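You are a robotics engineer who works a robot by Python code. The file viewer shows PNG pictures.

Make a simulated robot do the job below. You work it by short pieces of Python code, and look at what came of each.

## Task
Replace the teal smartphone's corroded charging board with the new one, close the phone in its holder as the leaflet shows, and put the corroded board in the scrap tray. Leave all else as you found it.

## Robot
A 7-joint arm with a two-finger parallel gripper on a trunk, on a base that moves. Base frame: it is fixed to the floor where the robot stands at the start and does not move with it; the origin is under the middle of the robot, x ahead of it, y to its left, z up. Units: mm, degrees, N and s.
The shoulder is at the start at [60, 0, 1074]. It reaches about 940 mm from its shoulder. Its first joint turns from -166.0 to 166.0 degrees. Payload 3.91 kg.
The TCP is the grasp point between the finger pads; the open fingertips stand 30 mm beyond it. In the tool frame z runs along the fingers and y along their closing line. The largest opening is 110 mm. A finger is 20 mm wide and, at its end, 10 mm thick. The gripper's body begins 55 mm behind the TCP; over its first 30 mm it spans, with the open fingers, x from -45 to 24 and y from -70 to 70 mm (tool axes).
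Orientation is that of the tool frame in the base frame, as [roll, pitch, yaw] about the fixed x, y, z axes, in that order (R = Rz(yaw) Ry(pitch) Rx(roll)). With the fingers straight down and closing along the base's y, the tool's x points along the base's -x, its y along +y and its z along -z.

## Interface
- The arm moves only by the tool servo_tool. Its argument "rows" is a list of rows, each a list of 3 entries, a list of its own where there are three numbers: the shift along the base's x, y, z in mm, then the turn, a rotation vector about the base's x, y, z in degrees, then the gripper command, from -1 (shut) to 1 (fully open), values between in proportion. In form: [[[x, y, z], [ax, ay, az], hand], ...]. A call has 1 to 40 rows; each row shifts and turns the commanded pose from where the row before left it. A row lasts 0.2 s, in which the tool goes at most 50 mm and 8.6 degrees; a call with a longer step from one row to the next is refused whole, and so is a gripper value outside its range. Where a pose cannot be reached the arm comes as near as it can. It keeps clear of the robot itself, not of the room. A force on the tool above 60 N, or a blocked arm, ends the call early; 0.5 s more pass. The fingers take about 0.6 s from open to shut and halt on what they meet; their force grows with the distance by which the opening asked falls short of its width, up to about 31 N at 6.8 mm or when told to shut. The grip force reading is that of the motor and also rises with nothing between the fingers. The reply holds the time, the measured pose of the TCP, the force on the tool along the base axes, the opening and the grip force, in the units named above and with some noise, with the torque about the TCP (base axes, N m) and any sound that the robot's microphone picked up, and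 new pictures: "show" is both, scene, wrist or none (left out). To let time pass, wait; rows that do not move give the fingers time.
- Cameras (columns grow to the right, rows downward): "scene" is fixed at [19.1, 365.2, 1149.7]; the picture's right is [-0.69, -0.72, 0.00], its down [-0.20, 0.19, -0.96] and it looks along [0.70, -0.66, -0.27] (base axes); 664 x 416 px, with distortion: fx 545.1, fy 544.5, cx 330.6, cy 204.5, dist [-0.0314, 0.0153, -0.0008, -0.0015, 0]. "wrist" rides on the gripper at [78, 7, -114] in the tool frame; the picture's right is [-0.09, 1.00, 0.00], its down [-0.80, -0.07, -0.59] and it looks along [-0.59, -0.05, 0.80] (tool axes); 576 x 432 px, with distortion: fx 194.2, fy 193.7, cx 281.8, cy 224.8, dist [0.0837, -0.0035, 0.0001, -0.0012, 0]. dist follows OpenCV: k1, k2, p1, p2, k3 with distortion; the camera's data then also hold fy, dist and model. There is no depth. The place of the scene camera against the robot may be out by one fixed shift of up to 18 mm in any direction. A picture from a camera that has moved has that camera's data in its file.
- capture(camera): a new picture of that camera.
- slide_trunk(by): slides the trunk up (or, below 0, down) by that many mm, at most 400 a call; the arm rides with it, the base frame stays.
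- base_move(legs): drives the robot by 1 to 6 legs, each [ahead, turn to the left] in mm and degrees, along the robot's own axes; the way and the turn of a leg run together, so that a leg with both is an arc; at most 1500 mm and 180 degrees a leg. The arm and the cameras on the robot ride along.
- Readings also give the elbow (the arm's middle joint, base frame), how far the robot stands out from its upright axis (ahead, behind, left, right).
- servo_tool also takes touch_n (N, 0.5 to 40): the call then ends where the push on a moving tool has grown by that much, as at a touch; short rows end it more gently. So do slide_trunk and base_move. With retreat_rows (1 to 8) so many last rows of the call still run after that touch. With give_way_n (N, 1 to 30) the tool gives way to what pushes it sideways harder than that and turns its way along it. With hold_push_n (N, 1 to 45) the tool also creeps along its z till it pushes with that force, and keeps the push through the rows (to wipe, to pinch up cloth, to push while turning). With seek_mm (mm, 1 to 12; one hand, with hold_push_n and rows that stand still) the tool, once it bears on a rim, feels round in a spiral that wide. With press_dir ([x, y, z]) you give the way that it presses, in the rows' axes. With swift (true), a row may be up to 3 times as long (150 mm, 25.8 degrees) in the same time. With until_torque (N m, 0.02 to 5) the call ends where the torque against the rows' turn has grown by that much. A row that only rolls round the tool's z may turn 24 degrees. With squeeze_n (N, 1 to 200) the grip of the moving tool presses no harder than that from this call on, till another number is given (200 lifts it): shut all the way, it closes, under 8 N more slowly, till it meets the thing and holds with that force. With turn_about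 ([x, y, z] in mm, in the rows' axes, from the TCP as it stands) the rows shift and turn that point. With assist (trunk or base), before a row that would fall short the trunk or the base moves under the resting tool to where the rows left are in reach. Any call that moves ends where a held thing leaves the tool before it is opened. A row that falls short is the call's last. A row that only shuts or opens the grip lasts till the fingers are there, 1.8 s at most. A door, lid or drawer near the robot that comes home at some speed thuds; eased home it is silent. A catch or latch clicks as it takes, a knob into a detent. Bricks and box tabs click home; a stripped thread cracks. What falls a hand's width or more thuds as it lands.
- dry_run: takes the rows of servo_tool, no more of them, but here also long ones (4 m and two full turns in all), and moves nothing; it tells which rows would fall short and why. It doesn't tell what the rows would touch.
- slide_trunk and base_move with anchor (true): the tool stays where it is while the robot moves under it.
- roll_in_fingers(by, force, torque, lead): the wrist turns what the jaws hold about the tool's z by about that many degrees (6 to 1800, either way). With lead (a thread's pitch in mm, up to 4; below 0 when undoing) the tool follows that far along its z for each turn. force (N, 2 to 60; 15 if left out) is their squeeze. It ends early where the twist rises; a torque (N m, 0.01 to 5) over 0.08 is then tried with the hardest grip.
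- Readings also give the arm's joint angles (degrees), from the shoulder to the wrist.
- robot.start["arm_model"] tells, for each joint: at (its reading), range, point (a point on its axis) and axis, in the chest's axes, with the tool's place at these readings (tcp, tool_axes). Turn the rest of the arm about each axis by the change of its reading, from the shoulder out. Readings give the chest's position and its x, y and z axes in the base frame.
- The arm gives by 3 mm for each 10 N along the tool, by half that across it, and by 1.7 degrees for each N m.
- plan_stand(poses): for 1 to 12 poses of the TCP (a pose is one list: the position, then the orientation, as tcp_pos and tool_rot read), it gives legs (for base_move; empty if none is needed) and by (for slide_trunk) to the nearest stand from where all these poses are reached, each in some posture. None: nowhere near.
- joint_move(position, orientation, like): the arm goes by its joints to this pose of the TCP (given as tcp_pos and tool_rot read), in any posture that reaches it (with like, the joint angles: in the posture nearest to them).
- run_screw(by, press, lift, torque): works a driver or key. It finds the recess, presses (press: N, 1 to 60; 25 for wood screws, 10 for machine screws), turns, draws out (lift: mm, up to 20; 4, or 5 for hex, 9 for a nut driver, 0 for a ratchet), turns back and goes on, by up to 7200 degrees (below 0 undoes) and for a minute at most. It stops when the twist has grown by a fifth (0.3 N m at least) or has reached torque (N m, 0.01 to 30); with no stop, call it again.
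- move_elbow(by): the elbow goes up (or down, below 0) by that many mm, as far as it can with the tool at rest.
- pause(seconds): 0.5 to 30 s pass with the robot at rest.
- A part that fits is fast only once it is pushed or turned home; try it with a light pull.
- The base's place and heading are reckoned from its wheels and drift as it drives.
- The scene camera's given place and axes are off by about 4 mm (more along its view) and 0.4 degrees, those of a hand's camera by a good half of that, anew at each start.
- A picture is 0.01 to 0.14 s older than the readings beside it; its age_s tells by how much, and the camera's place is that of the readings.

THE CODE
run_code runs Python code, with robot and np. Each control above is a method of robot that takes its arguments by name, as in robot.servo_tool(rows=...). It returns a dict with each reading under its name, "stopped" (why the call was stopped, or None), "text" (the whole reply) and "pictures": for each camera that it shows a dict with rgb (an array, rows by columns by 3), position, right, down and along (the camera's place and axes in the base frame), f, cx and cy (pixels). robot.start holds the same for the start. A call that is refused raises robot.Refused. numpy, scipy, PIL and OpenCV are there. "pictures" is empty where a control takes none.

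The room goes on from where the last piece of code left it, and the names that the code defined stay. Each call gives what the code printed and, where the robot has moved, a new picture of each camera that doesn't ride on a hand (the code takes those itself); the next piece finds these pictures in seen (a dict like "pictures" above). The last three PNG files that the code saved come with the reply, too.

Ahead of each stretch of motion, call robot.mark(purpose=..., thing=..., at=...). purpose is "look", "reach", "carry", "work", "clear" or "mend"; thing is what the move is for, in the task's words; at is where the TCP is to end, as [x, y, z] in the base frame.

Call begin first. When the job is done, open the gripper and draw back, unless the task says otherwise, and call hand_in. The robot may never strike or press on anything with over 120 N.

Request:
begin()

```text
The code runs in /workdir/runs/start0.
time: 0.0
tcp_pos: [338.2, -315.5, 1092.4]
tool_rot: [-180.0, 0.0, -179.9]
contact_force: [-0.8, -1.1, 0.2]
ft_torque: [0.01, 0.03, -0.01]
opening: 109.7
grip_force: 0.1
joint angles: [68.7, 10.2, 22.3, 110.9, -4.5, 59.7, -44.4]
elbow: [110.4, -89.2, 1440.2]
trunk travel left (down, up): [-519.0, 91.0]
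robot x, y, heading: [-0.6, 2.9, -0.2]
stands out: [395.0, 250.0, 258.0, 387.0]
chest position: [0.2, 0.2, 1073.6]
chest axes: [[1.0, 0.0, 0.0], [0.0, 1.0, 0.0], [0.0, 0.0, 1.0]]
at 0 s; pictures: scene
```

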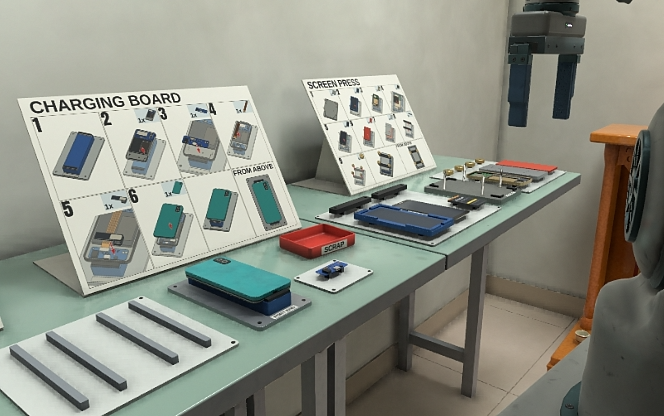

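```python
from PIL import Image
import cv2, json
print(robot.start.keys())
print(robot.start['text'])
print(robot.start['arm_model'])
s=robot.capture(camera='scene'); w=robot.capture(camera='wrist')
print(s.keys())
S=s['pictures']['scene']; W=w['pictures']['wrist']
for P in (S,W):
    print({k:v for k,v in P.items() if k!='rgb'})
def crop(P,box,sc,name):
    im=Image.fromarray(P['rgb'] if isinstance(P,dict) else P).crop(box)
    im.resize((int(im.width*sc),int(im.height*sc)),Image.LANCZOS).save(name)
crop(S,(10,70,310,300),4,'a.png')
crop(S,(150,200,400,340),5,'b.png')
crop(W,(0,0,576,432),2,'c.png')
```

```text
dict_keys(['stopped', 'text', 'time', 'tcp_pos', 'tool_rot', 'contact_force', 'ft_torque', 'opening', 'grip_force', 'joint angles', 'elbow', 'trunk travel left (down, up)', 'robot x, y, heading', 'stands out', 'chest position', 'chest axes', 'pictures', 'arm_model'])
time: 0.0
tcp_pos: [338.2, -315.5, 1092.4]
tool_rot: [-180.0, 0.0, -179.9]
contact_force: [-0.8, -1.1, 0.2]
ft_torque: [0.01, 0.03, -0.01]
opening: 109.7
grip_force: 0.1
joint angles: [68.7, 10.2, 22.3, 110.9, -4.5, 59.7, -44.4]
elbow: [110.4, -89.2, 1440.2]
trunk travel left (down, up): [-519.0, 91.0]
robot x, y, heading: [-0.6, 2.9, -0.2]
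stands out: [395.0, 250.0, 258.0, 387.0]
chest position: [0.2, 0.2, 1073.6]
chest axes: [[1.0, 0.0, 0.0], [0.0, 1.0, 0.0], [0.0, 0.0, 1.0]]
{'at': [68.69, 10.23, 22.34, 110.93, -4.5, 59.68, -44.38], 'range': [[-164.0, 164.0], [-84.0, 118.0], [-147.0, 147.0], [2.0, 147.0], [-164.0, 164.0], [-115.0, 115.0], [-172.0, 172.0]], 'point': [[60.0, 0.0, -159.9], [60.0, 0.0, 0.1], [67.3, -18.8, 112.3], [110.4, -89.7, 367.8], [191.0, -172.7, 343.8], [337.8, -316.5, 223.6], [337.7, -316.5, 153.6]], 'axis': [[0.0, 0.0, -1.0], [0.9316, 0.3634, 0.0], [0.0645, -0.1654, 0.9841], [0.7258, 0.6846, 0.0675], [0.6167, -0.604, -0.5049], [0.6996, 0.7145, -0.0002], [-0.0002, -0.0001, -1.0]], 'slides': [False, False, False, False, False, False, False], 'tcp': [337.7, -316.5, 18.6], 'tool_axes': [[-1.0, 0.0002, 0.0002], [0.0002, 1.0, -0.0001], [-0.0002, -0.0001, -1.0]]}
dict_keys(['stopped', 'text', 'taken', 'pictures'])
{'position': array([  19.1,  365.2, 1149.7]), 'right': array([-0.69  , -0.7238,  0.    ]), 'down': array([-0.1954,  0.1863, -0.9629]), 'along': array([ 0.6969, -0.6644, -0.27  ]), 'f': 545.1, 'cx': 330.6, 'cy': 204.5, 'fy': 544.5, 'dist': array([-0.0314,  0.0153, -0.0008, -0.0015,  0.    ]), 'model': 'radial', 'age_s': 0.083}
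{'position': array([ 260.3, -310.2, 1205.4]), 'right': array([0.0882, 0.9961, 0.0012]), 'down': array([ 0.8015, -0.0717,  0.5937]), 'along': array([ 0.5915, -0.0515, -0.8046]), 'f': 194.2, 'cx': 281.8, 'cy': 224.8, 'fy': 193.7, 'dist': array([ 0.0837, -0.0035,  0.0001, -0.0012,  0.    ]), 'model': 'radial', 'age_s': 0.052}
at 0 s; pictures: a.png, b.png, c.png
```

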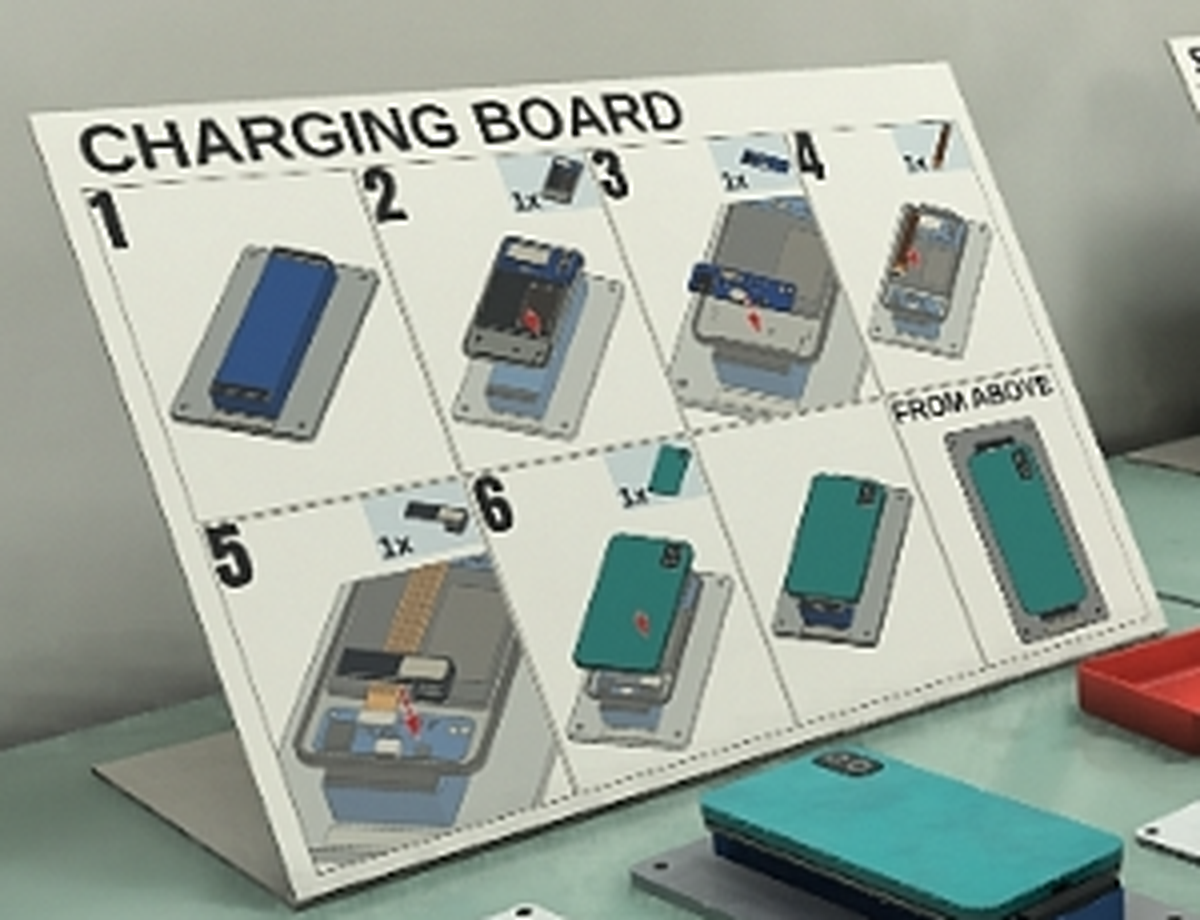

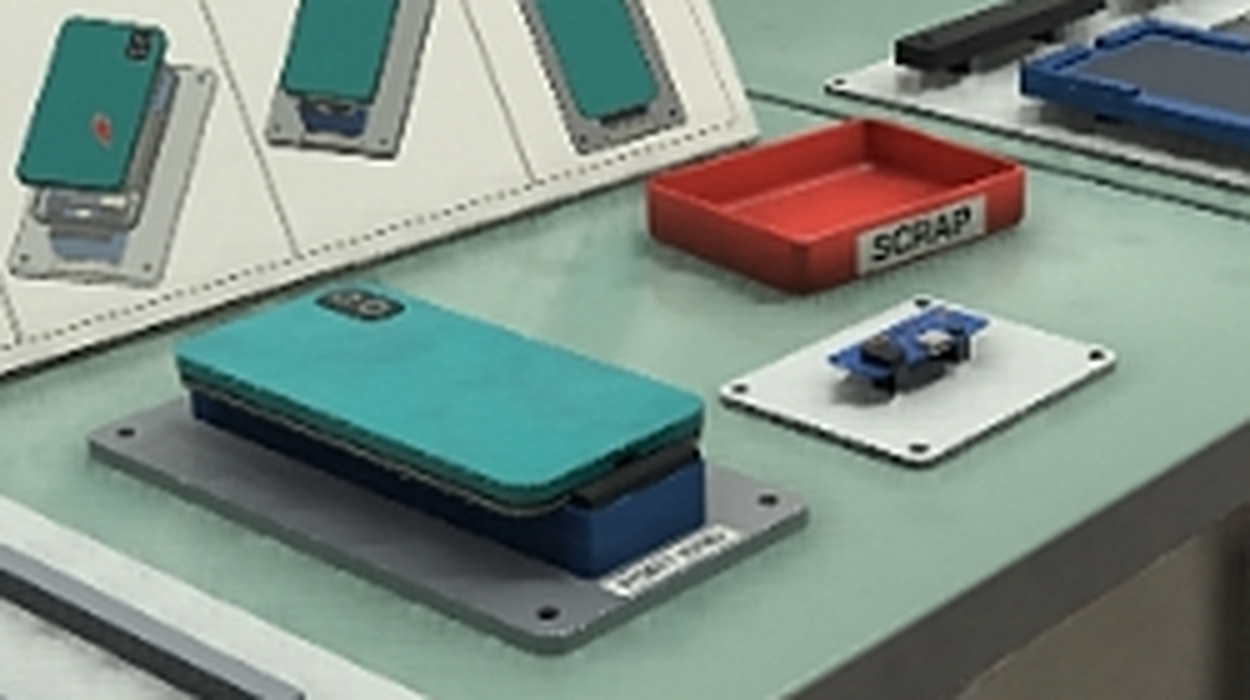

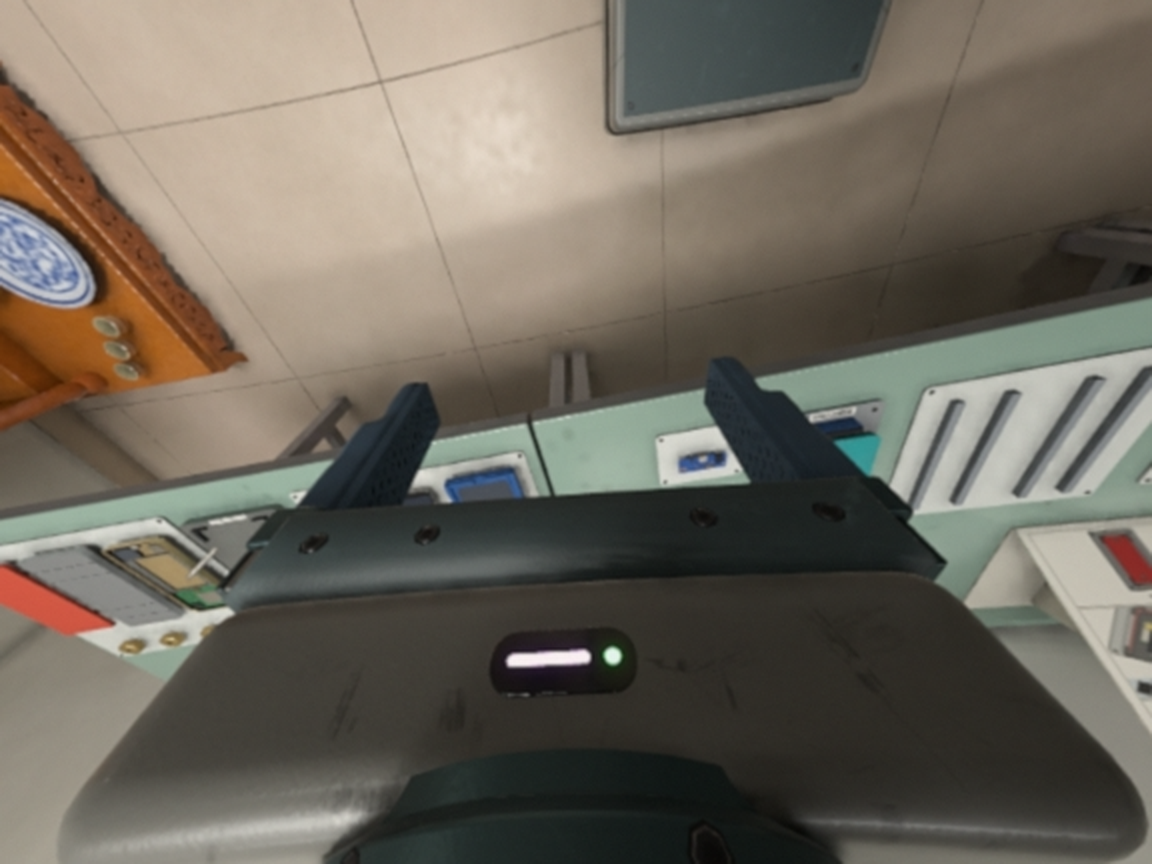

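```python
def avg(cam,n=10):
    Ps=[robot.capture(camera=cam)['pictures'][cam] for i in range(n)]
    P=dict(Ps[-1]); P['rgb']=np.clip(np.mean([p['rgb'].astype(float) for p in Ps],0)+.5,0,255).astype(np.uint8)
    for k in ('position','right','down','along'): P[k]=np.mean([p[k] for p in Ps],0)
    return P
S0=avg('scene',16); W0=avg('wrist',16)
def Kof(P): return np.array([[P['f'],0,P['cx']],[0,P['fy'],P['cy']],[0,0,1.]])
def Rof(P): return np.array([P['right'],P['down'],P['along']])
def ray(P,uv):
    p=cv2.undistortPointsIter(np.array([[uv]],float),Kof(P),np.array(P['dist'],float),None,None,(3,100,1e-9))[0,0]
    d=Rof(P).T@np.array([p[0],p[1],1.]); return d/np.linalg.norm(d)
def onz(P,uv,z):
    d=ray(P,uv); o=np.array(P['position']); return o+d*(z-o[2])/d[2]
def proj(P,X):
    X=np.atleast_2d(np.array(X,float)); c=(X-P['position'])@Rof(P).T
    return cv2.projectPoints(c,np.zeros(3),np.zeros(3),Kof(P),np.array(P['dist'],float))[0].reshape(-1,2)
def tri(obs):
    A=np.zeros((3,3));b=np.zeros(3)
    for P,uv in obs:
        d=ray(P,uv);M=np.eye(3)-np.outer(d,d);A+=M;b+=M@P['position']
    X=np.linalg.solve(A,b)
    return X,[np.round(proj(P,X)[0]-uv,1) for P,uv in obs]
from PIL import ImageDraw
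def gcrop(P,box,sc,name,step=10,pts=None,gain=1.0):
    a=P['rgb'] if isinstance(P,dict) else P
    if gain!=1: a=(255*(a/255.)**(1/gain)).astype(np.uint8)
    im=Image.fromarray(a).crop(box)
    im=im.resize((int(im.width*sc),int(im.height*sc)),Image.BICUBIC)
    d=ImageDraw.Draw(im)
    for u in range((box[0]//step+1)*step,box[2],step):
        x=(u-box[0]+.5)*sc; d.line([(x,0),(x,8)],fill='yellow'); d.text((x+2,8),str(u),fill='yellow')
        for v in range((box[1]//step+1)*step,box[3],step):
            y=(v-box[1]+.5)*sc; d.point([(x,y),(x+1,y),(x-1,y),(x,y+1),(x,y-1)],fill='magenta')
    for v in range((box[1]//step+1)*step,box[3],step):
        y=(v-box[1]+.5)*sc; d.line([(0,y),(8,y)],fill='yellow'); d.text((10,y-5),str(v),fill='yellow')
    if pts is not None:
        for u,v in pts:
            x=(u-box[0]+.5)*sc;y=(v-box[1]+.5)*sc; d.ellipse([x-3,y-3,x+3,y+3],outline='red')
    im.save(name)
np.set_printoptions(precision=2,suppress=True)
crop(S0,(50,180,170,295),9,'a.png')
crop(S0,(160,90,280,185),10,'b.png')
gcrop(W0,(310,140,576,280),5,'c.png')
```

```text
at 0 s; pictures: a.png, b.png, c.png
```

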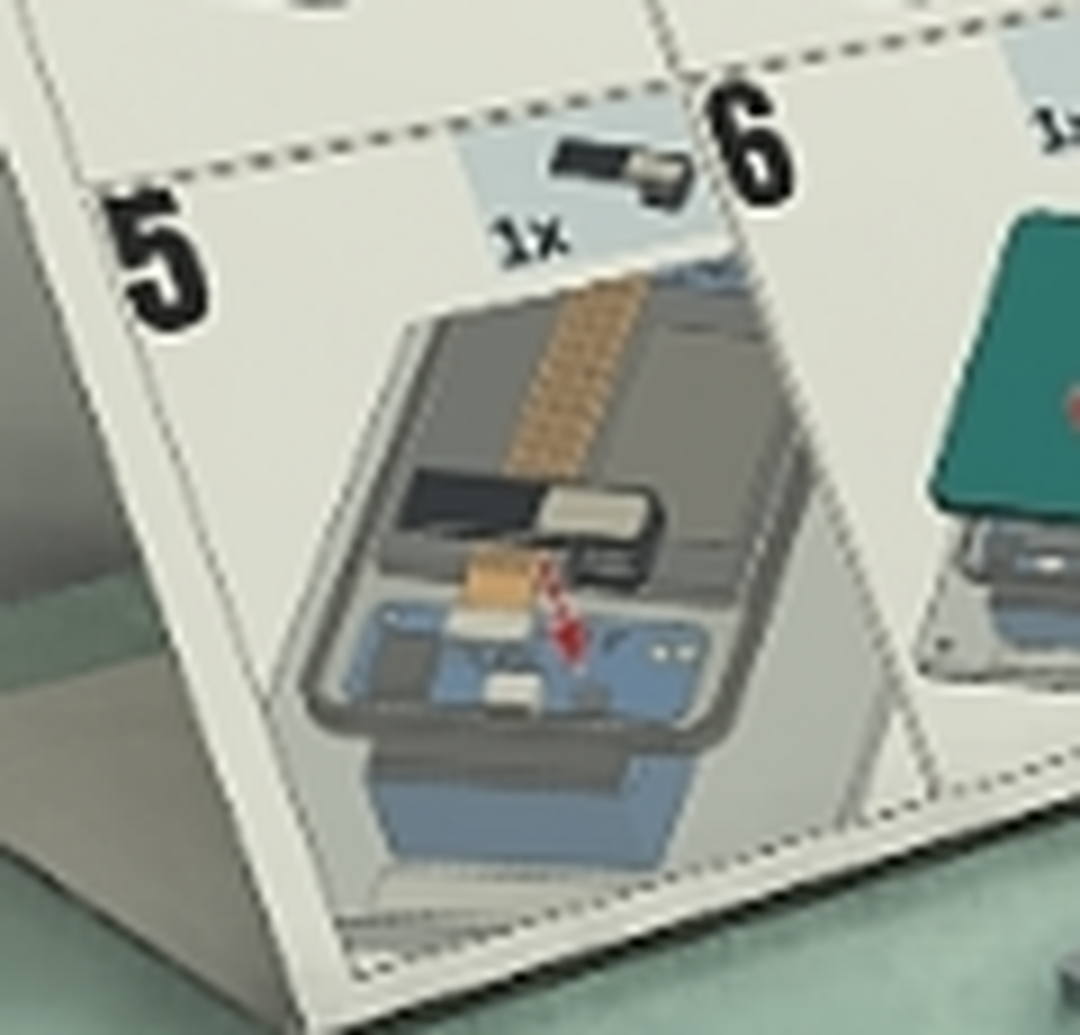

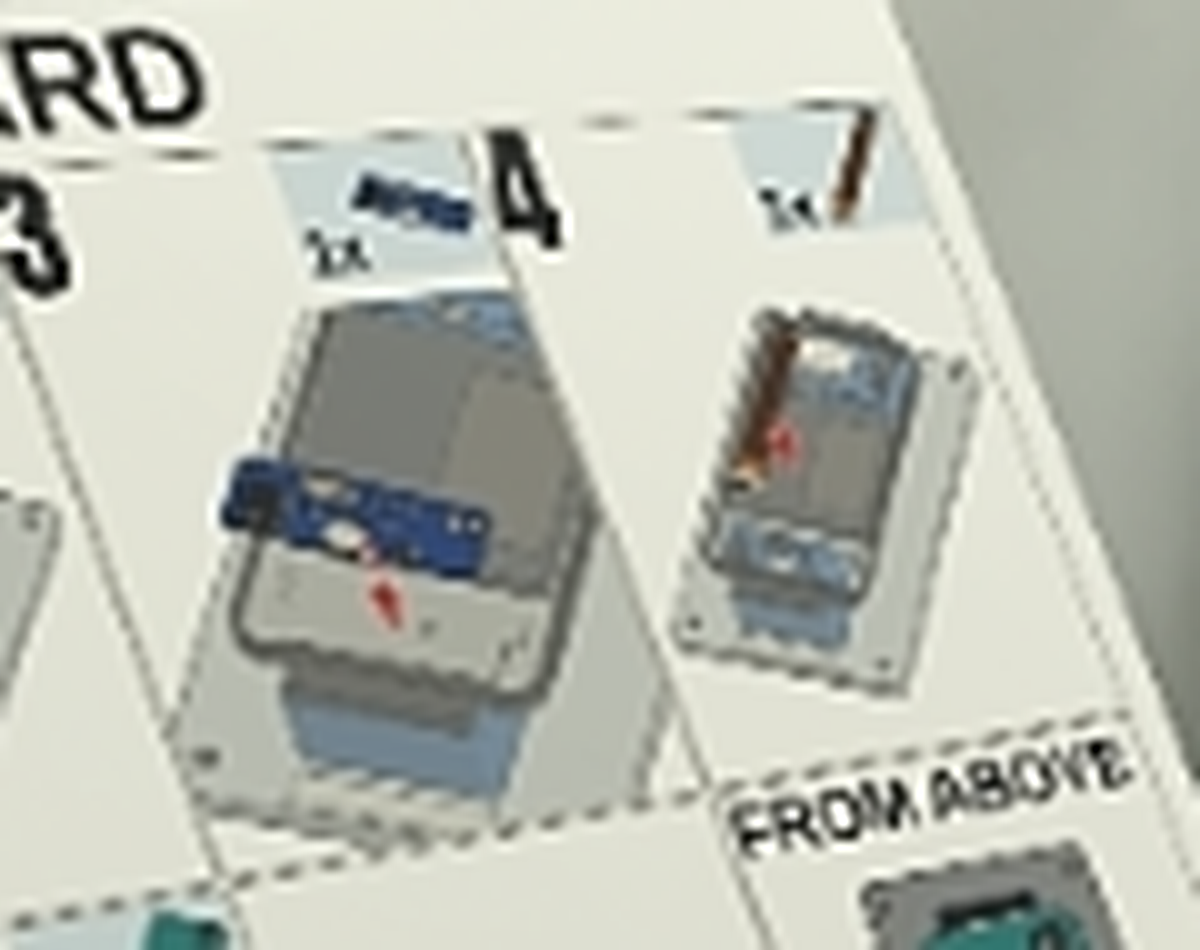

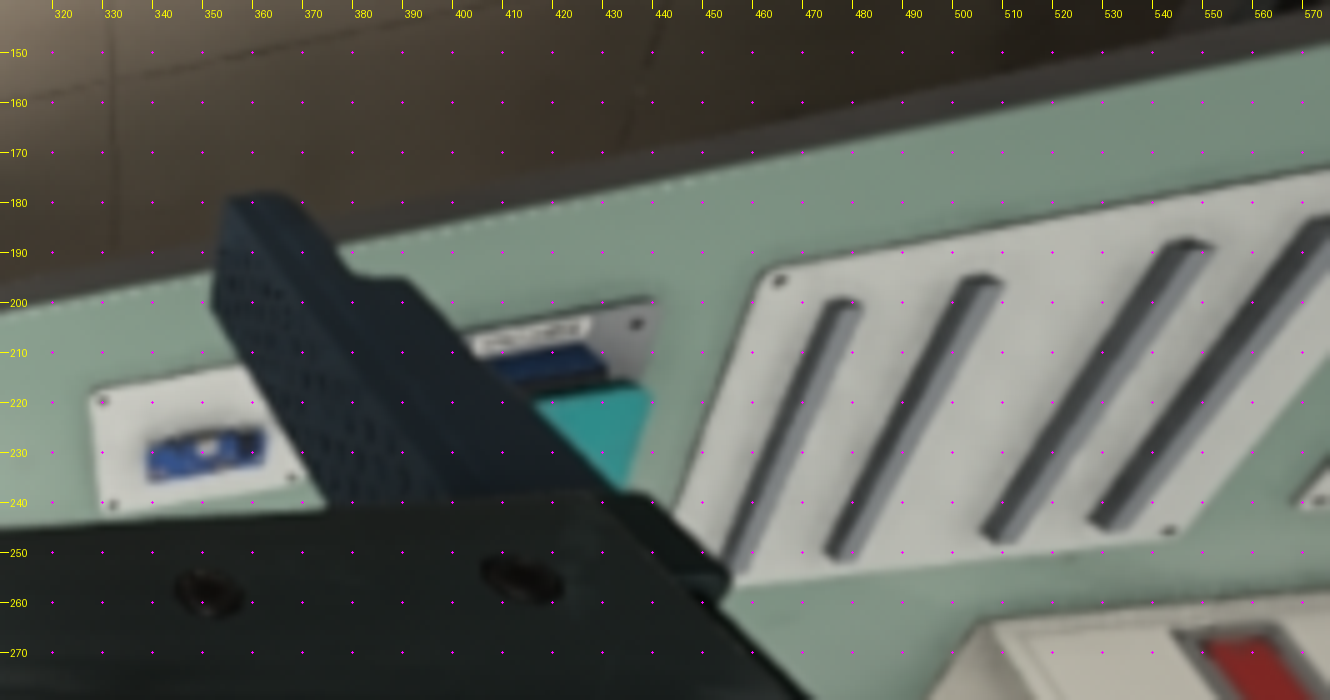

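```python
gcrop(S0,(160,240,320,340),8,'a.png')
gcrop(S0,(270,215,390,305),10,'b.png')
gcrop(S0,(0,280,260,416),5,'c.png')
```

```text
at 0 s; pictures: a.png, b.png, c.png
```

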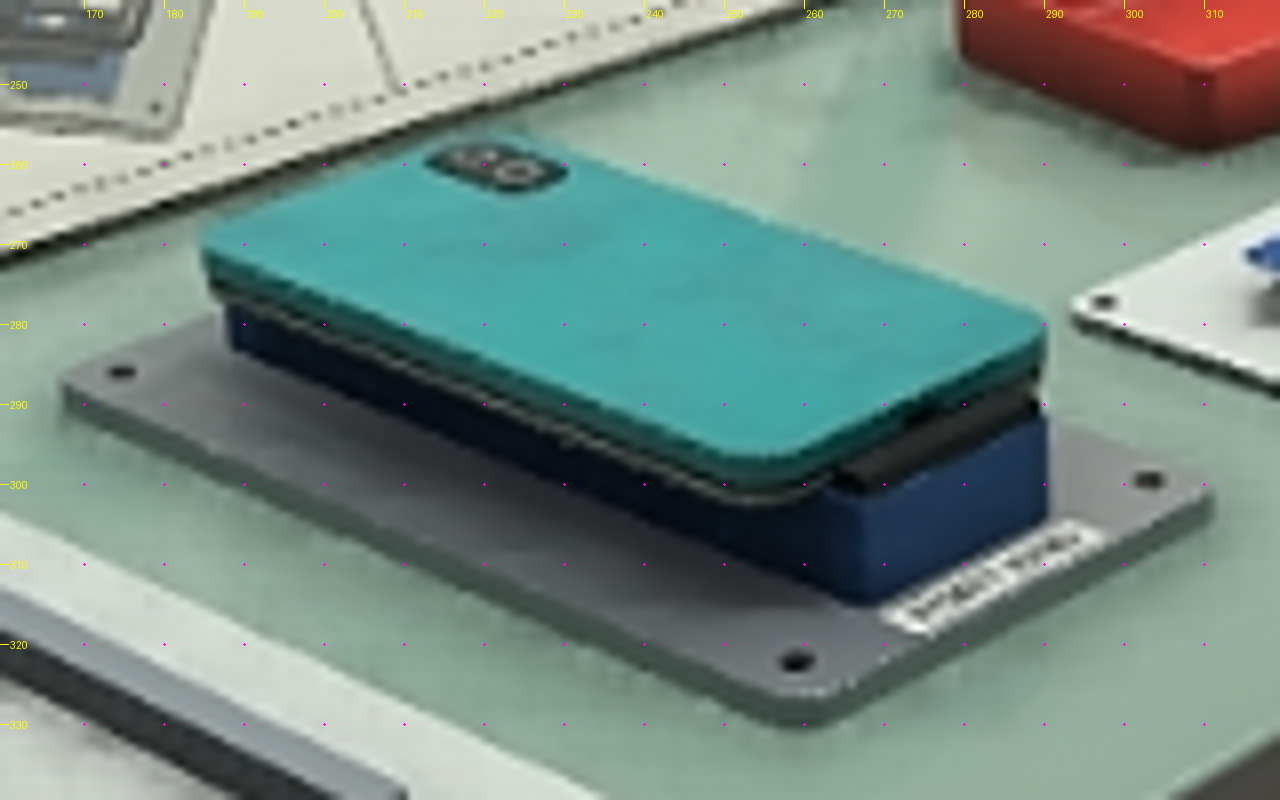

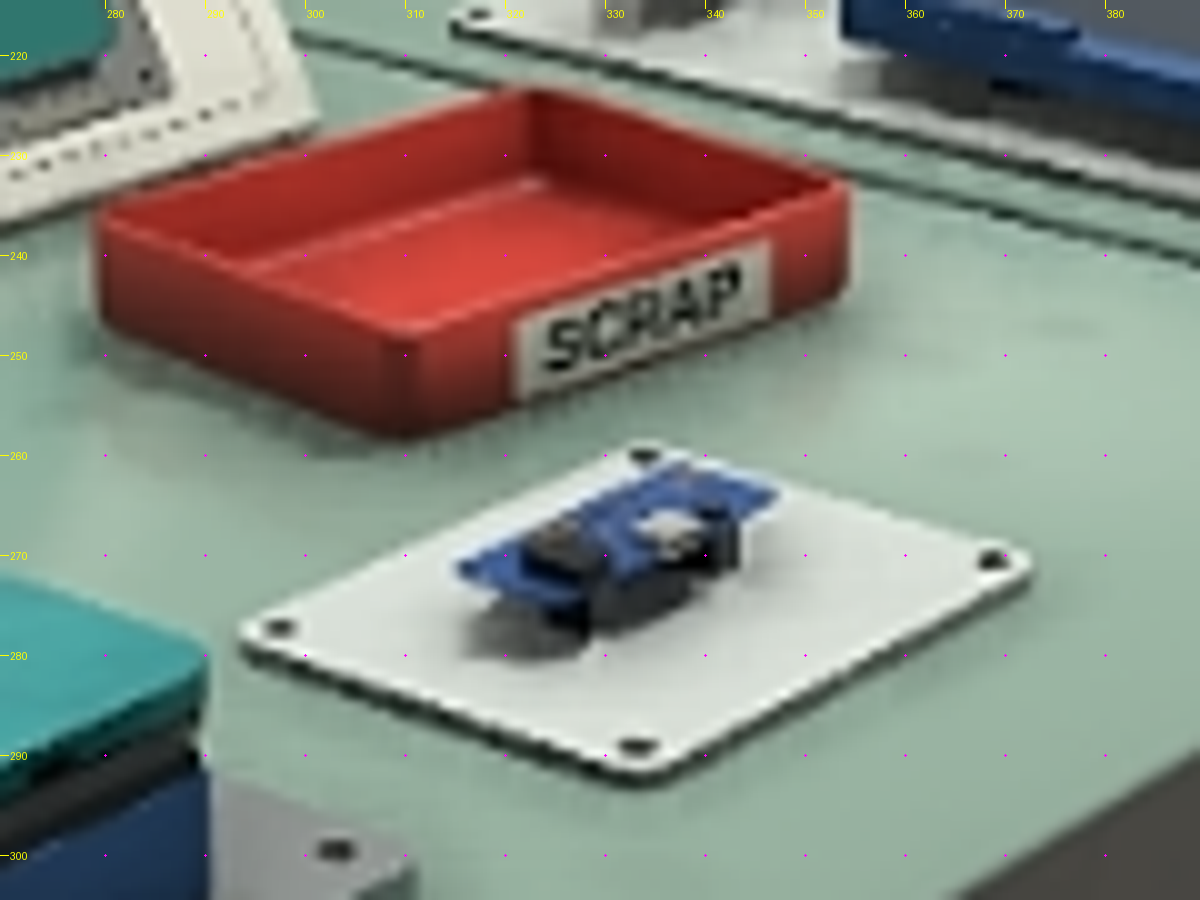

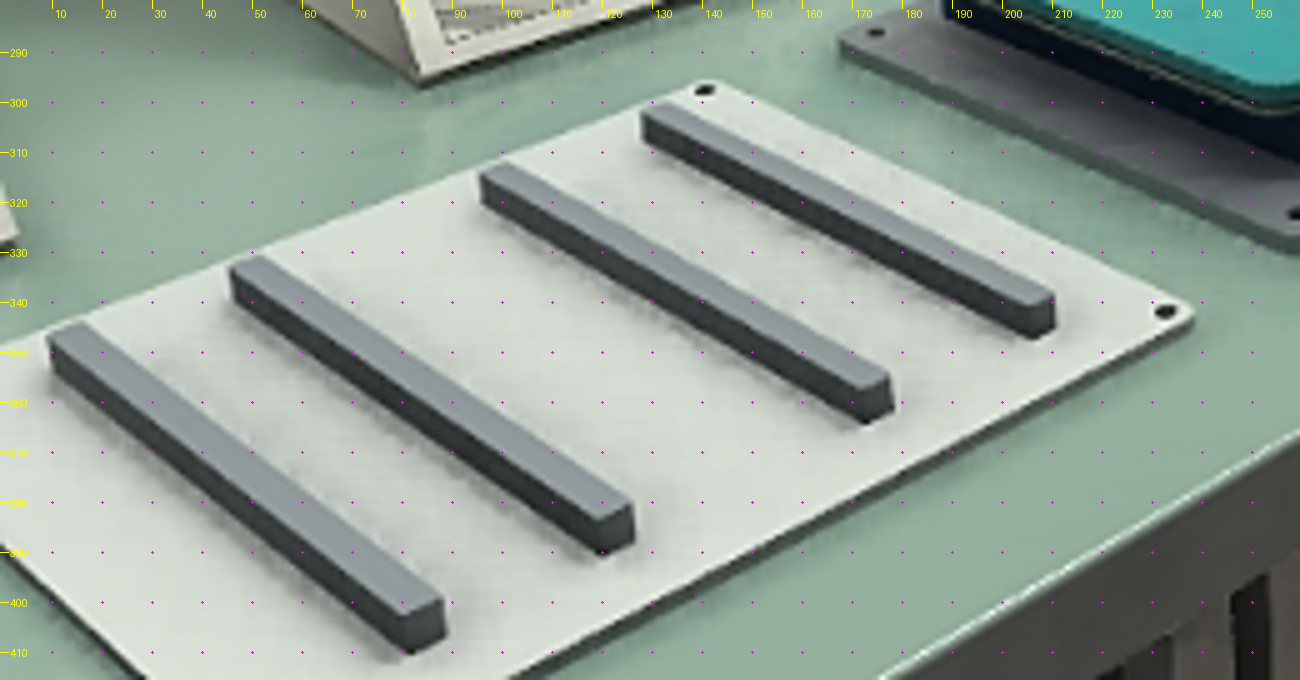

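```python
pairs={'nb_near_right':((368.7,270.4),(330.1,219.7)),'nb_far_right':((334,260),(332.1,240.5)),'nb_far_left':((297.4,277.2),(367.9,235)),
'holder_near_left':((259,322.2),(436.9,204.3)),'rest_near_right':((232.6,341.8),(465.5,195.6))}
for k,(a,b) in pairs.items(): print(k,tri([(S0,a),(W0,b)]))
```

```text
nb_near_right (array([ 540.56, -216.68,  823.27]), [array([1.7, 1.6]), array([0.6, 1.4])])
nb_far_right (array([ 608.15, -207.6 ,  823.25]), [array([1.6, 1.8]), array([0.6, 1.4])])
nb_far_left (array([ 596.65, -120.07,  823.06]), [array([1.5, 1.7]), array([0.6, 1.3])])
holder_near_left (array([518.47,   8.21, 825.21]), [array([1.9, 2.1]), array([0.8, 1.4])])
rest_near_right (array([503.56,  57.06, 823.36]), [array([2. , 2.3]), array([1. , 1.5])])
at 0 s; pictures: none, as the robot has not moved
```

```python
def pz(P,L,z):
    for uv in L: print(uv,onz(P,uv,z))
print('holder screws'); pz(S0,[(259,322.2),(303,299.3),(174.6,286)],826)
print('nb screws'); pz(S0,[(333,289.1),(368.7,270.4),(334,260),(297.4,277.2)],823)
print('rest'); pz(S0,[(232.6,341.8),(140.6,297.5)],823)
print('rails near end bottom'); pz(S0,[(206,347.3),(210.5,345),(173,364.3),(178,361.3),(120,391),(126.5,387.5),(81.5,410.5),(89,406.5)],823)
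print('rails top'); pz(S0,[(205.5,340.8),(210,338.7),(128,302),(133,300),(172,357.3),(177,354.7),(95.5,314),(119,383),(45.5,333),(80,402),(9,347)],831)
for z in (850,855,860):
    print('cover',z); pz(S0,[(254.5,298),(292,279.5),(221,254.5),(182,269.5)],z)
print('tray'); pz(S0,[(310,258.5),(355,244),(279,247)],820)
print('leaflet'); pz(S0,[(84,297),(301,228)],820)
print('table edge'); pz(S0,[(177,415),(259,366),(445,257)],820)
for x in (780,800,820,840):
    for uv in [(17,98),(247,86)]:
        d=ray(S0,uv); print(S0['position']+d*(x-S0['position'][0])/d[0])
```

```text
holder screws
(259, 322.2) [523.2   7.5 826. ]
(303, 299.3) [534.95 -74.87 826.  ]
(174.6, 286) [694.83  30.32 826.  ]
nb screws
(333, 289.1) [ 535.43 -131.83  823.  ]
(368.7, 270.4) [ 547.1  -219.89  823.  ]
(334, 260) [ 615.93 -211.47  823.  ]
(297.4, 277.2) [ 603.24 -122.73  823.  ]
rest
(232.6, 341.8) [510.07  55.45 823.  ]
(140.6, 297.5) [698.21  80.38 823.  ]
rails near end bottom
(206, 347.3) [520.62  84.67 823.  ]
(210.5, 345) [521.53  78.16 823.  ]
(173, 364.3) [514.15 129.66 823.  ]
(178, 361.3) [515.86 122.73 823.  ]
(120, 391) [506.   192.23 823.  ]
(126.5, 387.5) [507.31 184.91 823.  ]
(81.5, 410.5) [500.64 231.97 823.  ]
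(89, 406.5) [501.95 224.45 823.  ]
rails top
(205.5, 340.8) [521.26  84.35 831.  ]
(210, 338.7) [521.86  78.04 831.  ]
(128, 302) [679.9  105.69 831.  ]
(133, 300) [681.19  98.21 831.  ]
(172, 357.3) [515.39 129.47 831.  ]
(177, 354.7) [516.48 122.9  831.  ]
(95.5, 314) [674.73 150.56 831.  ]
(119, 383) [507.89 191.54 831.  ]
(45.5, 333) [666.21 212.66 831.  ]
(80, 402) [502.89 231.54 831.  ]
(9, 347) [660.33 253.07 831.  ]
cover 850
(254.5, 298) [541.78  -0.28 850.  ]
(292, 279.5) [554.01 -71.94 850.  ]
(221, 254.5) [702.64 -54.1  850.  ]
(182, 269.5) [689.61  19.42 850.  ]
cover 855
(254.5, 298) [533.06   5.81 855.  ]
(292, 279.5) [545.09 -64.65 855.  ]
(221, 254.5) [691.23 -47.11 855.  ]
(182, 269.5) [678.42  25.19 855.  ]
cover 860
(254.5, 298) [524.34  11.91 860.  ]
(292, 279.5) [536.16 -57.36 860.  ]
(221, 254.5) [679.83 -40.11 860.  ]
(182, 269.5) [667.23  30.96 860.  ]
tray
(310, 258.5) [ 653.7  -192.71  820.  ]
(355, 244) [ 651.36 -297.61  820.  ]
(279, 247) [ 732.54 -190.04  820.  ]
leaflet
(84, 297) [760.26 134.94 820.  ]
(301, 228) [ 787.29 -287.78  820.  ]
table edge
(177, 415) [436.49 167.35 820.  ]
(259, 366) [451.24  60.93 820.  ]
(445, 257) [ 502.87 -360.03  820.  ]
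[ 780.    176.21 1095.72]
[ 780.   -169.37 1095.5 ]
[ 800.    171.24 1094.3 ]
[ 800.   -183.42 1094.08]
[ 820.    166.28 1092.88]
[ 820.   -197.47 1092.65]
[ 840.    161.31 1091.46]
[ 840.   -211.52 1091.23]
at 0 s; pictures: none, as the robot has not moved
```

```python
from scipy.spatial.transform import Rotation as Rot
def Rtool(r): return Rot.from_euler('xyz',r,degrees=True)
def Rdown(yaw): return Rot.from_euler('xyz',[180,0,180+yaw],degrees=True)
last=robot.start
cmd={'p':np.array(robot.start['tcp_pos'],float),'R':Rtool(robot.start['tool_rot']),'g':1.0}
def g_of(op): return float(np.clip(op/55.-1,-1,1))
def rep(r):
    print('t',r['time'],'tcp',r['tcp_pos'],'rot',r['tool_rot'],'F',r['contact_force'],'T',r['ft_torque'],'open',r['opening'],'gf',r['grip_force'],'stopped',r['stopped'])
    known=('time','tcp_pos','tool_rot','contact_force','ft_torque','opening','grip_force','joint angles','elbow','trunk travel','robot x','stands out','chest ')
    for l in r['text'].splitlines():
        if not l.startswith(known): print('   |',l)
def mkrows(pts,R1=None,op=None,v=150,gwin=(0,1),rwin=(0,1),hold=0,rad=25):
    # smooth path through pts, corners rounded
    P=[cmd['p'].copy()]+[np.array(p,float) for p in pts]
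    Q=[P[0]]
    for i in range(1,len(P)-1):
        a,b,c=P[i-1],P[i],P[i+1]; la=np.linalg.norm(a-b); lc=np.linalg.norm(c-b)
        r=min(rad,la*.5,lc*.5); s=b+(a-b)/la*r; e=b+(c-b)/lc*r
        for t in np.linspace(0,1,12): Q.append((1-t)**2*s+2*t*(1-t)*b+t*t*e)
    Q.append(P[-1]); Q=np.array(Q)
    L=np.r_[0,np.cumsum(np.linalg.norm(np.diff(Q,axis=0),axis=1))]
    R1=cmd['R'] if R1 is None else R1
    rv=(R1*cmd['R'].inv()).as_rotvec(degrees=True)
    g1=cmd['g'] if op is None else g_of(op)
    n=max(2,int(np.ceil(L[-1]/v/0.2)))
    while True:
        t=np.linspace(0,1,n+1); s=t*t*(3-2*t) if n>3 else t
        X=np.array([np.interp(s*L[-1],L,Q[:,k]) for k in range(3)]).T
        sr=np.clip((s-rwin[0])/(rwin[1]-rwin[0]),0,1); sg=np.clip((s-gwin[0])/(gwin[1]-gwin[0]),0,1)
        if np.linalg.norm(np.diff(X,axis=0),axis=1).max()<49 and np.diff(sr).max()*np.linalg.norm(rv)<8.5: break
        n+=1
    rows=[[list(map(float,X[i+1]-X[i])),list(map(float,rv*(sr[i+1]-sr[i]))),float(g1 if sg[i+1]>0 else cmd['g'])] for i in range(n)]
    rows+=[[[0,0,0],[0,0,0],float(g1)]]*hold
    return rows,P[-1],R1,g1
def go(pts,R1=None,op=None,v=150,gwin=(0,1),rwin=(0,1),hold=0,rad=25,**kw):
    global last
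    if np.ndim(pts)==1: pts=[pts]
    rows,p,R1,g1=mkrows(pts,R1,op,v,gwin,rwin,hold,rad)
    r=robot.servo_tool(rows=rows,**kw); last=r
    cmd.update(p=p,R=R1,g=g1)
    if r['stopped']: cmd['p']=np.array(r['tcp_pos'],float)
    rep(r); print('   aim',p,'err',np.array(r['tcp_pos'])-p,'rerr',(Rtool(r['tool_rot'])*R1.inv()).as_rotvec(degrees=True))
    return r
V={}
def snap(name,n=10):
    P=avg('wrist',n); P['tcp']=np.array(last['tcp_pos'],float); P['rot']=list(last['tool_rot']); P['open']=last['opening']; P['cmd']=dict(cmd); V[name]=P; return P
W0['tcp']=np.array(last['tcp_pos'],float);W0['rot']=last['tool_rot'];W0['open']=109.7;V['w0']=W0
print([robot.capture(camera='wrist')['pictures']['wrist']['position'] for i in range(4)], robot.capture(camera='wrist')['text'])
YAW=7.6
print(robot.dry_run(rows=mkrows([[535,-150,975],[611,-21,940],[611,-21,878]],Rdown(YAW))[0])['text'])
robot.mark(purpose='reach',thing="teal smartphone's back cover",at=[611,-21,940])
go([535,-150,975],Rdown(YAW),v=170)
P=snap('w1'); gcrop(P,(0,0,576,432),2.2,'a.png',step=50)
```

```text
[array([ 260.3, -310.2, 1205.4]), array([ 260.3, -310.2, 1205.4]), array([ 260.3, -310.2, 1205.4]), array([ 260.3, -310.2, 1205.4])] taken
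every row is in reach
t 2.3 tcp [535.7, -150.6, 975.4] rot [179.9, 0.0, -172.2] F [-0.7, -0.1, -0.5] T [0.04, 0.02, 0.02] open 109.7 gf 0.0 stopped None
   | joints allow a turn about the tool's z of: [250.0, -200.0]
   aim [ 535. -150.  975.] err [ 0.7 -0.6  0.4] rerr [0.1  0.01 0.2 ]
at 2 s; pictures: scene, a.png
```

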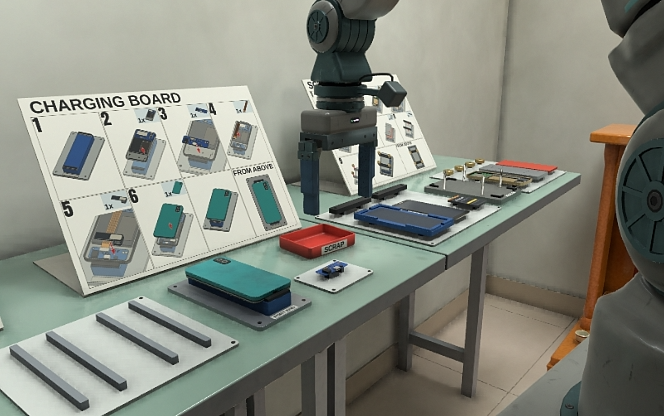

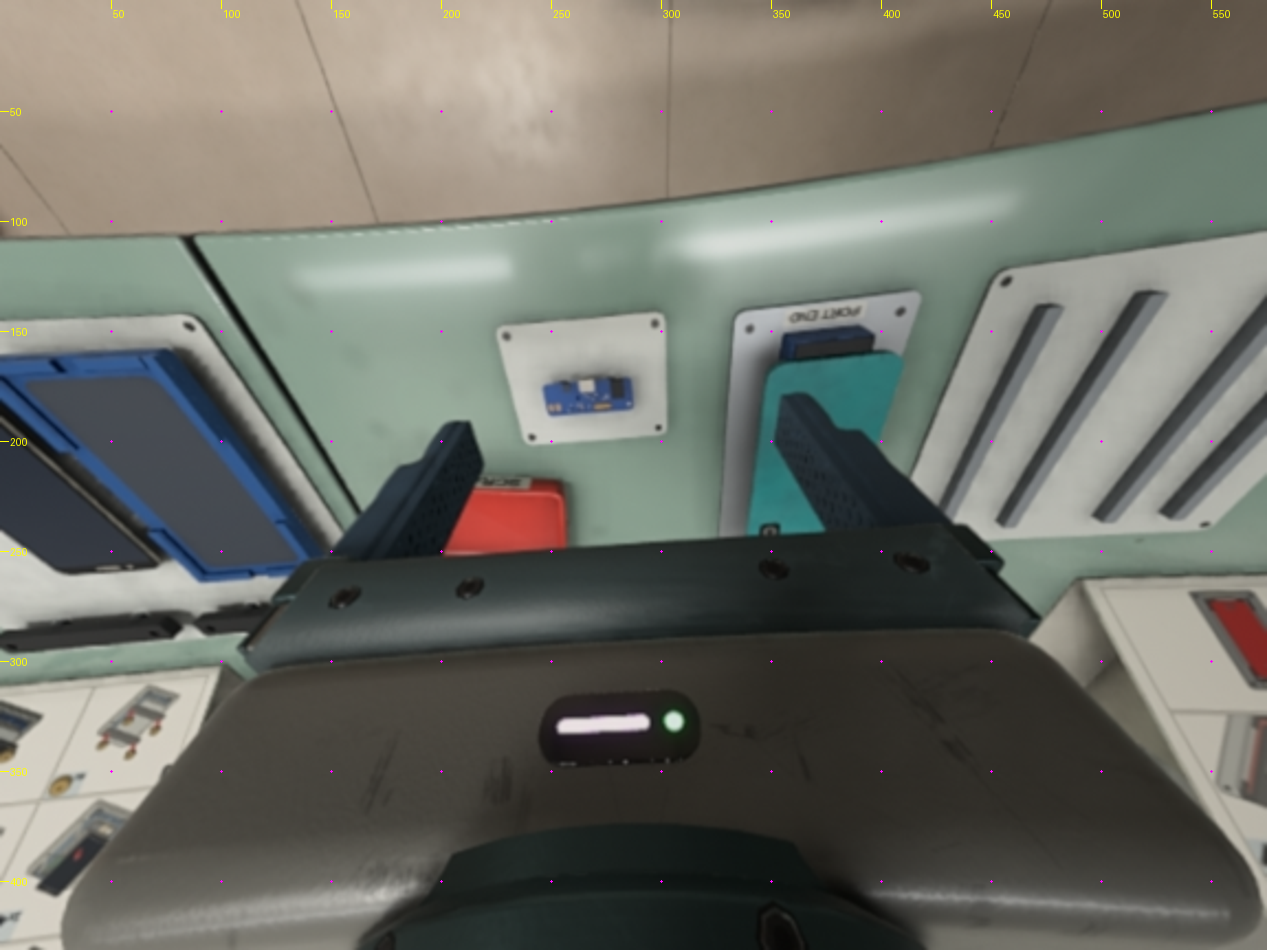

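```python
go([607,-21,935],v=140)
P=snap('w2'); gcrop(P,(0,0,576,432),2.2,'a.png',step=50)
gcrop(V['w1'],(220,135,310,205),12,'b.png')
gcrop(P,(180,80,390,260),6,'c.png')
```

```text
t 4.0 tcp [606.5, -21.6, 934.7] rot [-180.0, -0.1, -172.4] F [-0.9, 0.3, 1.2] T [-0.03, 0.02, -0.01] open 109.7 gf 0.0 stopped None
   | joints allow a turn about the tool's z of: [220.0, -210.0]
   aim [607. -21. 935.] err [-0.5 -0.6 -0.3] rerr [-0.01  0.1  -0.  ]
at 4 s; pictures: scene, a.png, b.png, c.png
```

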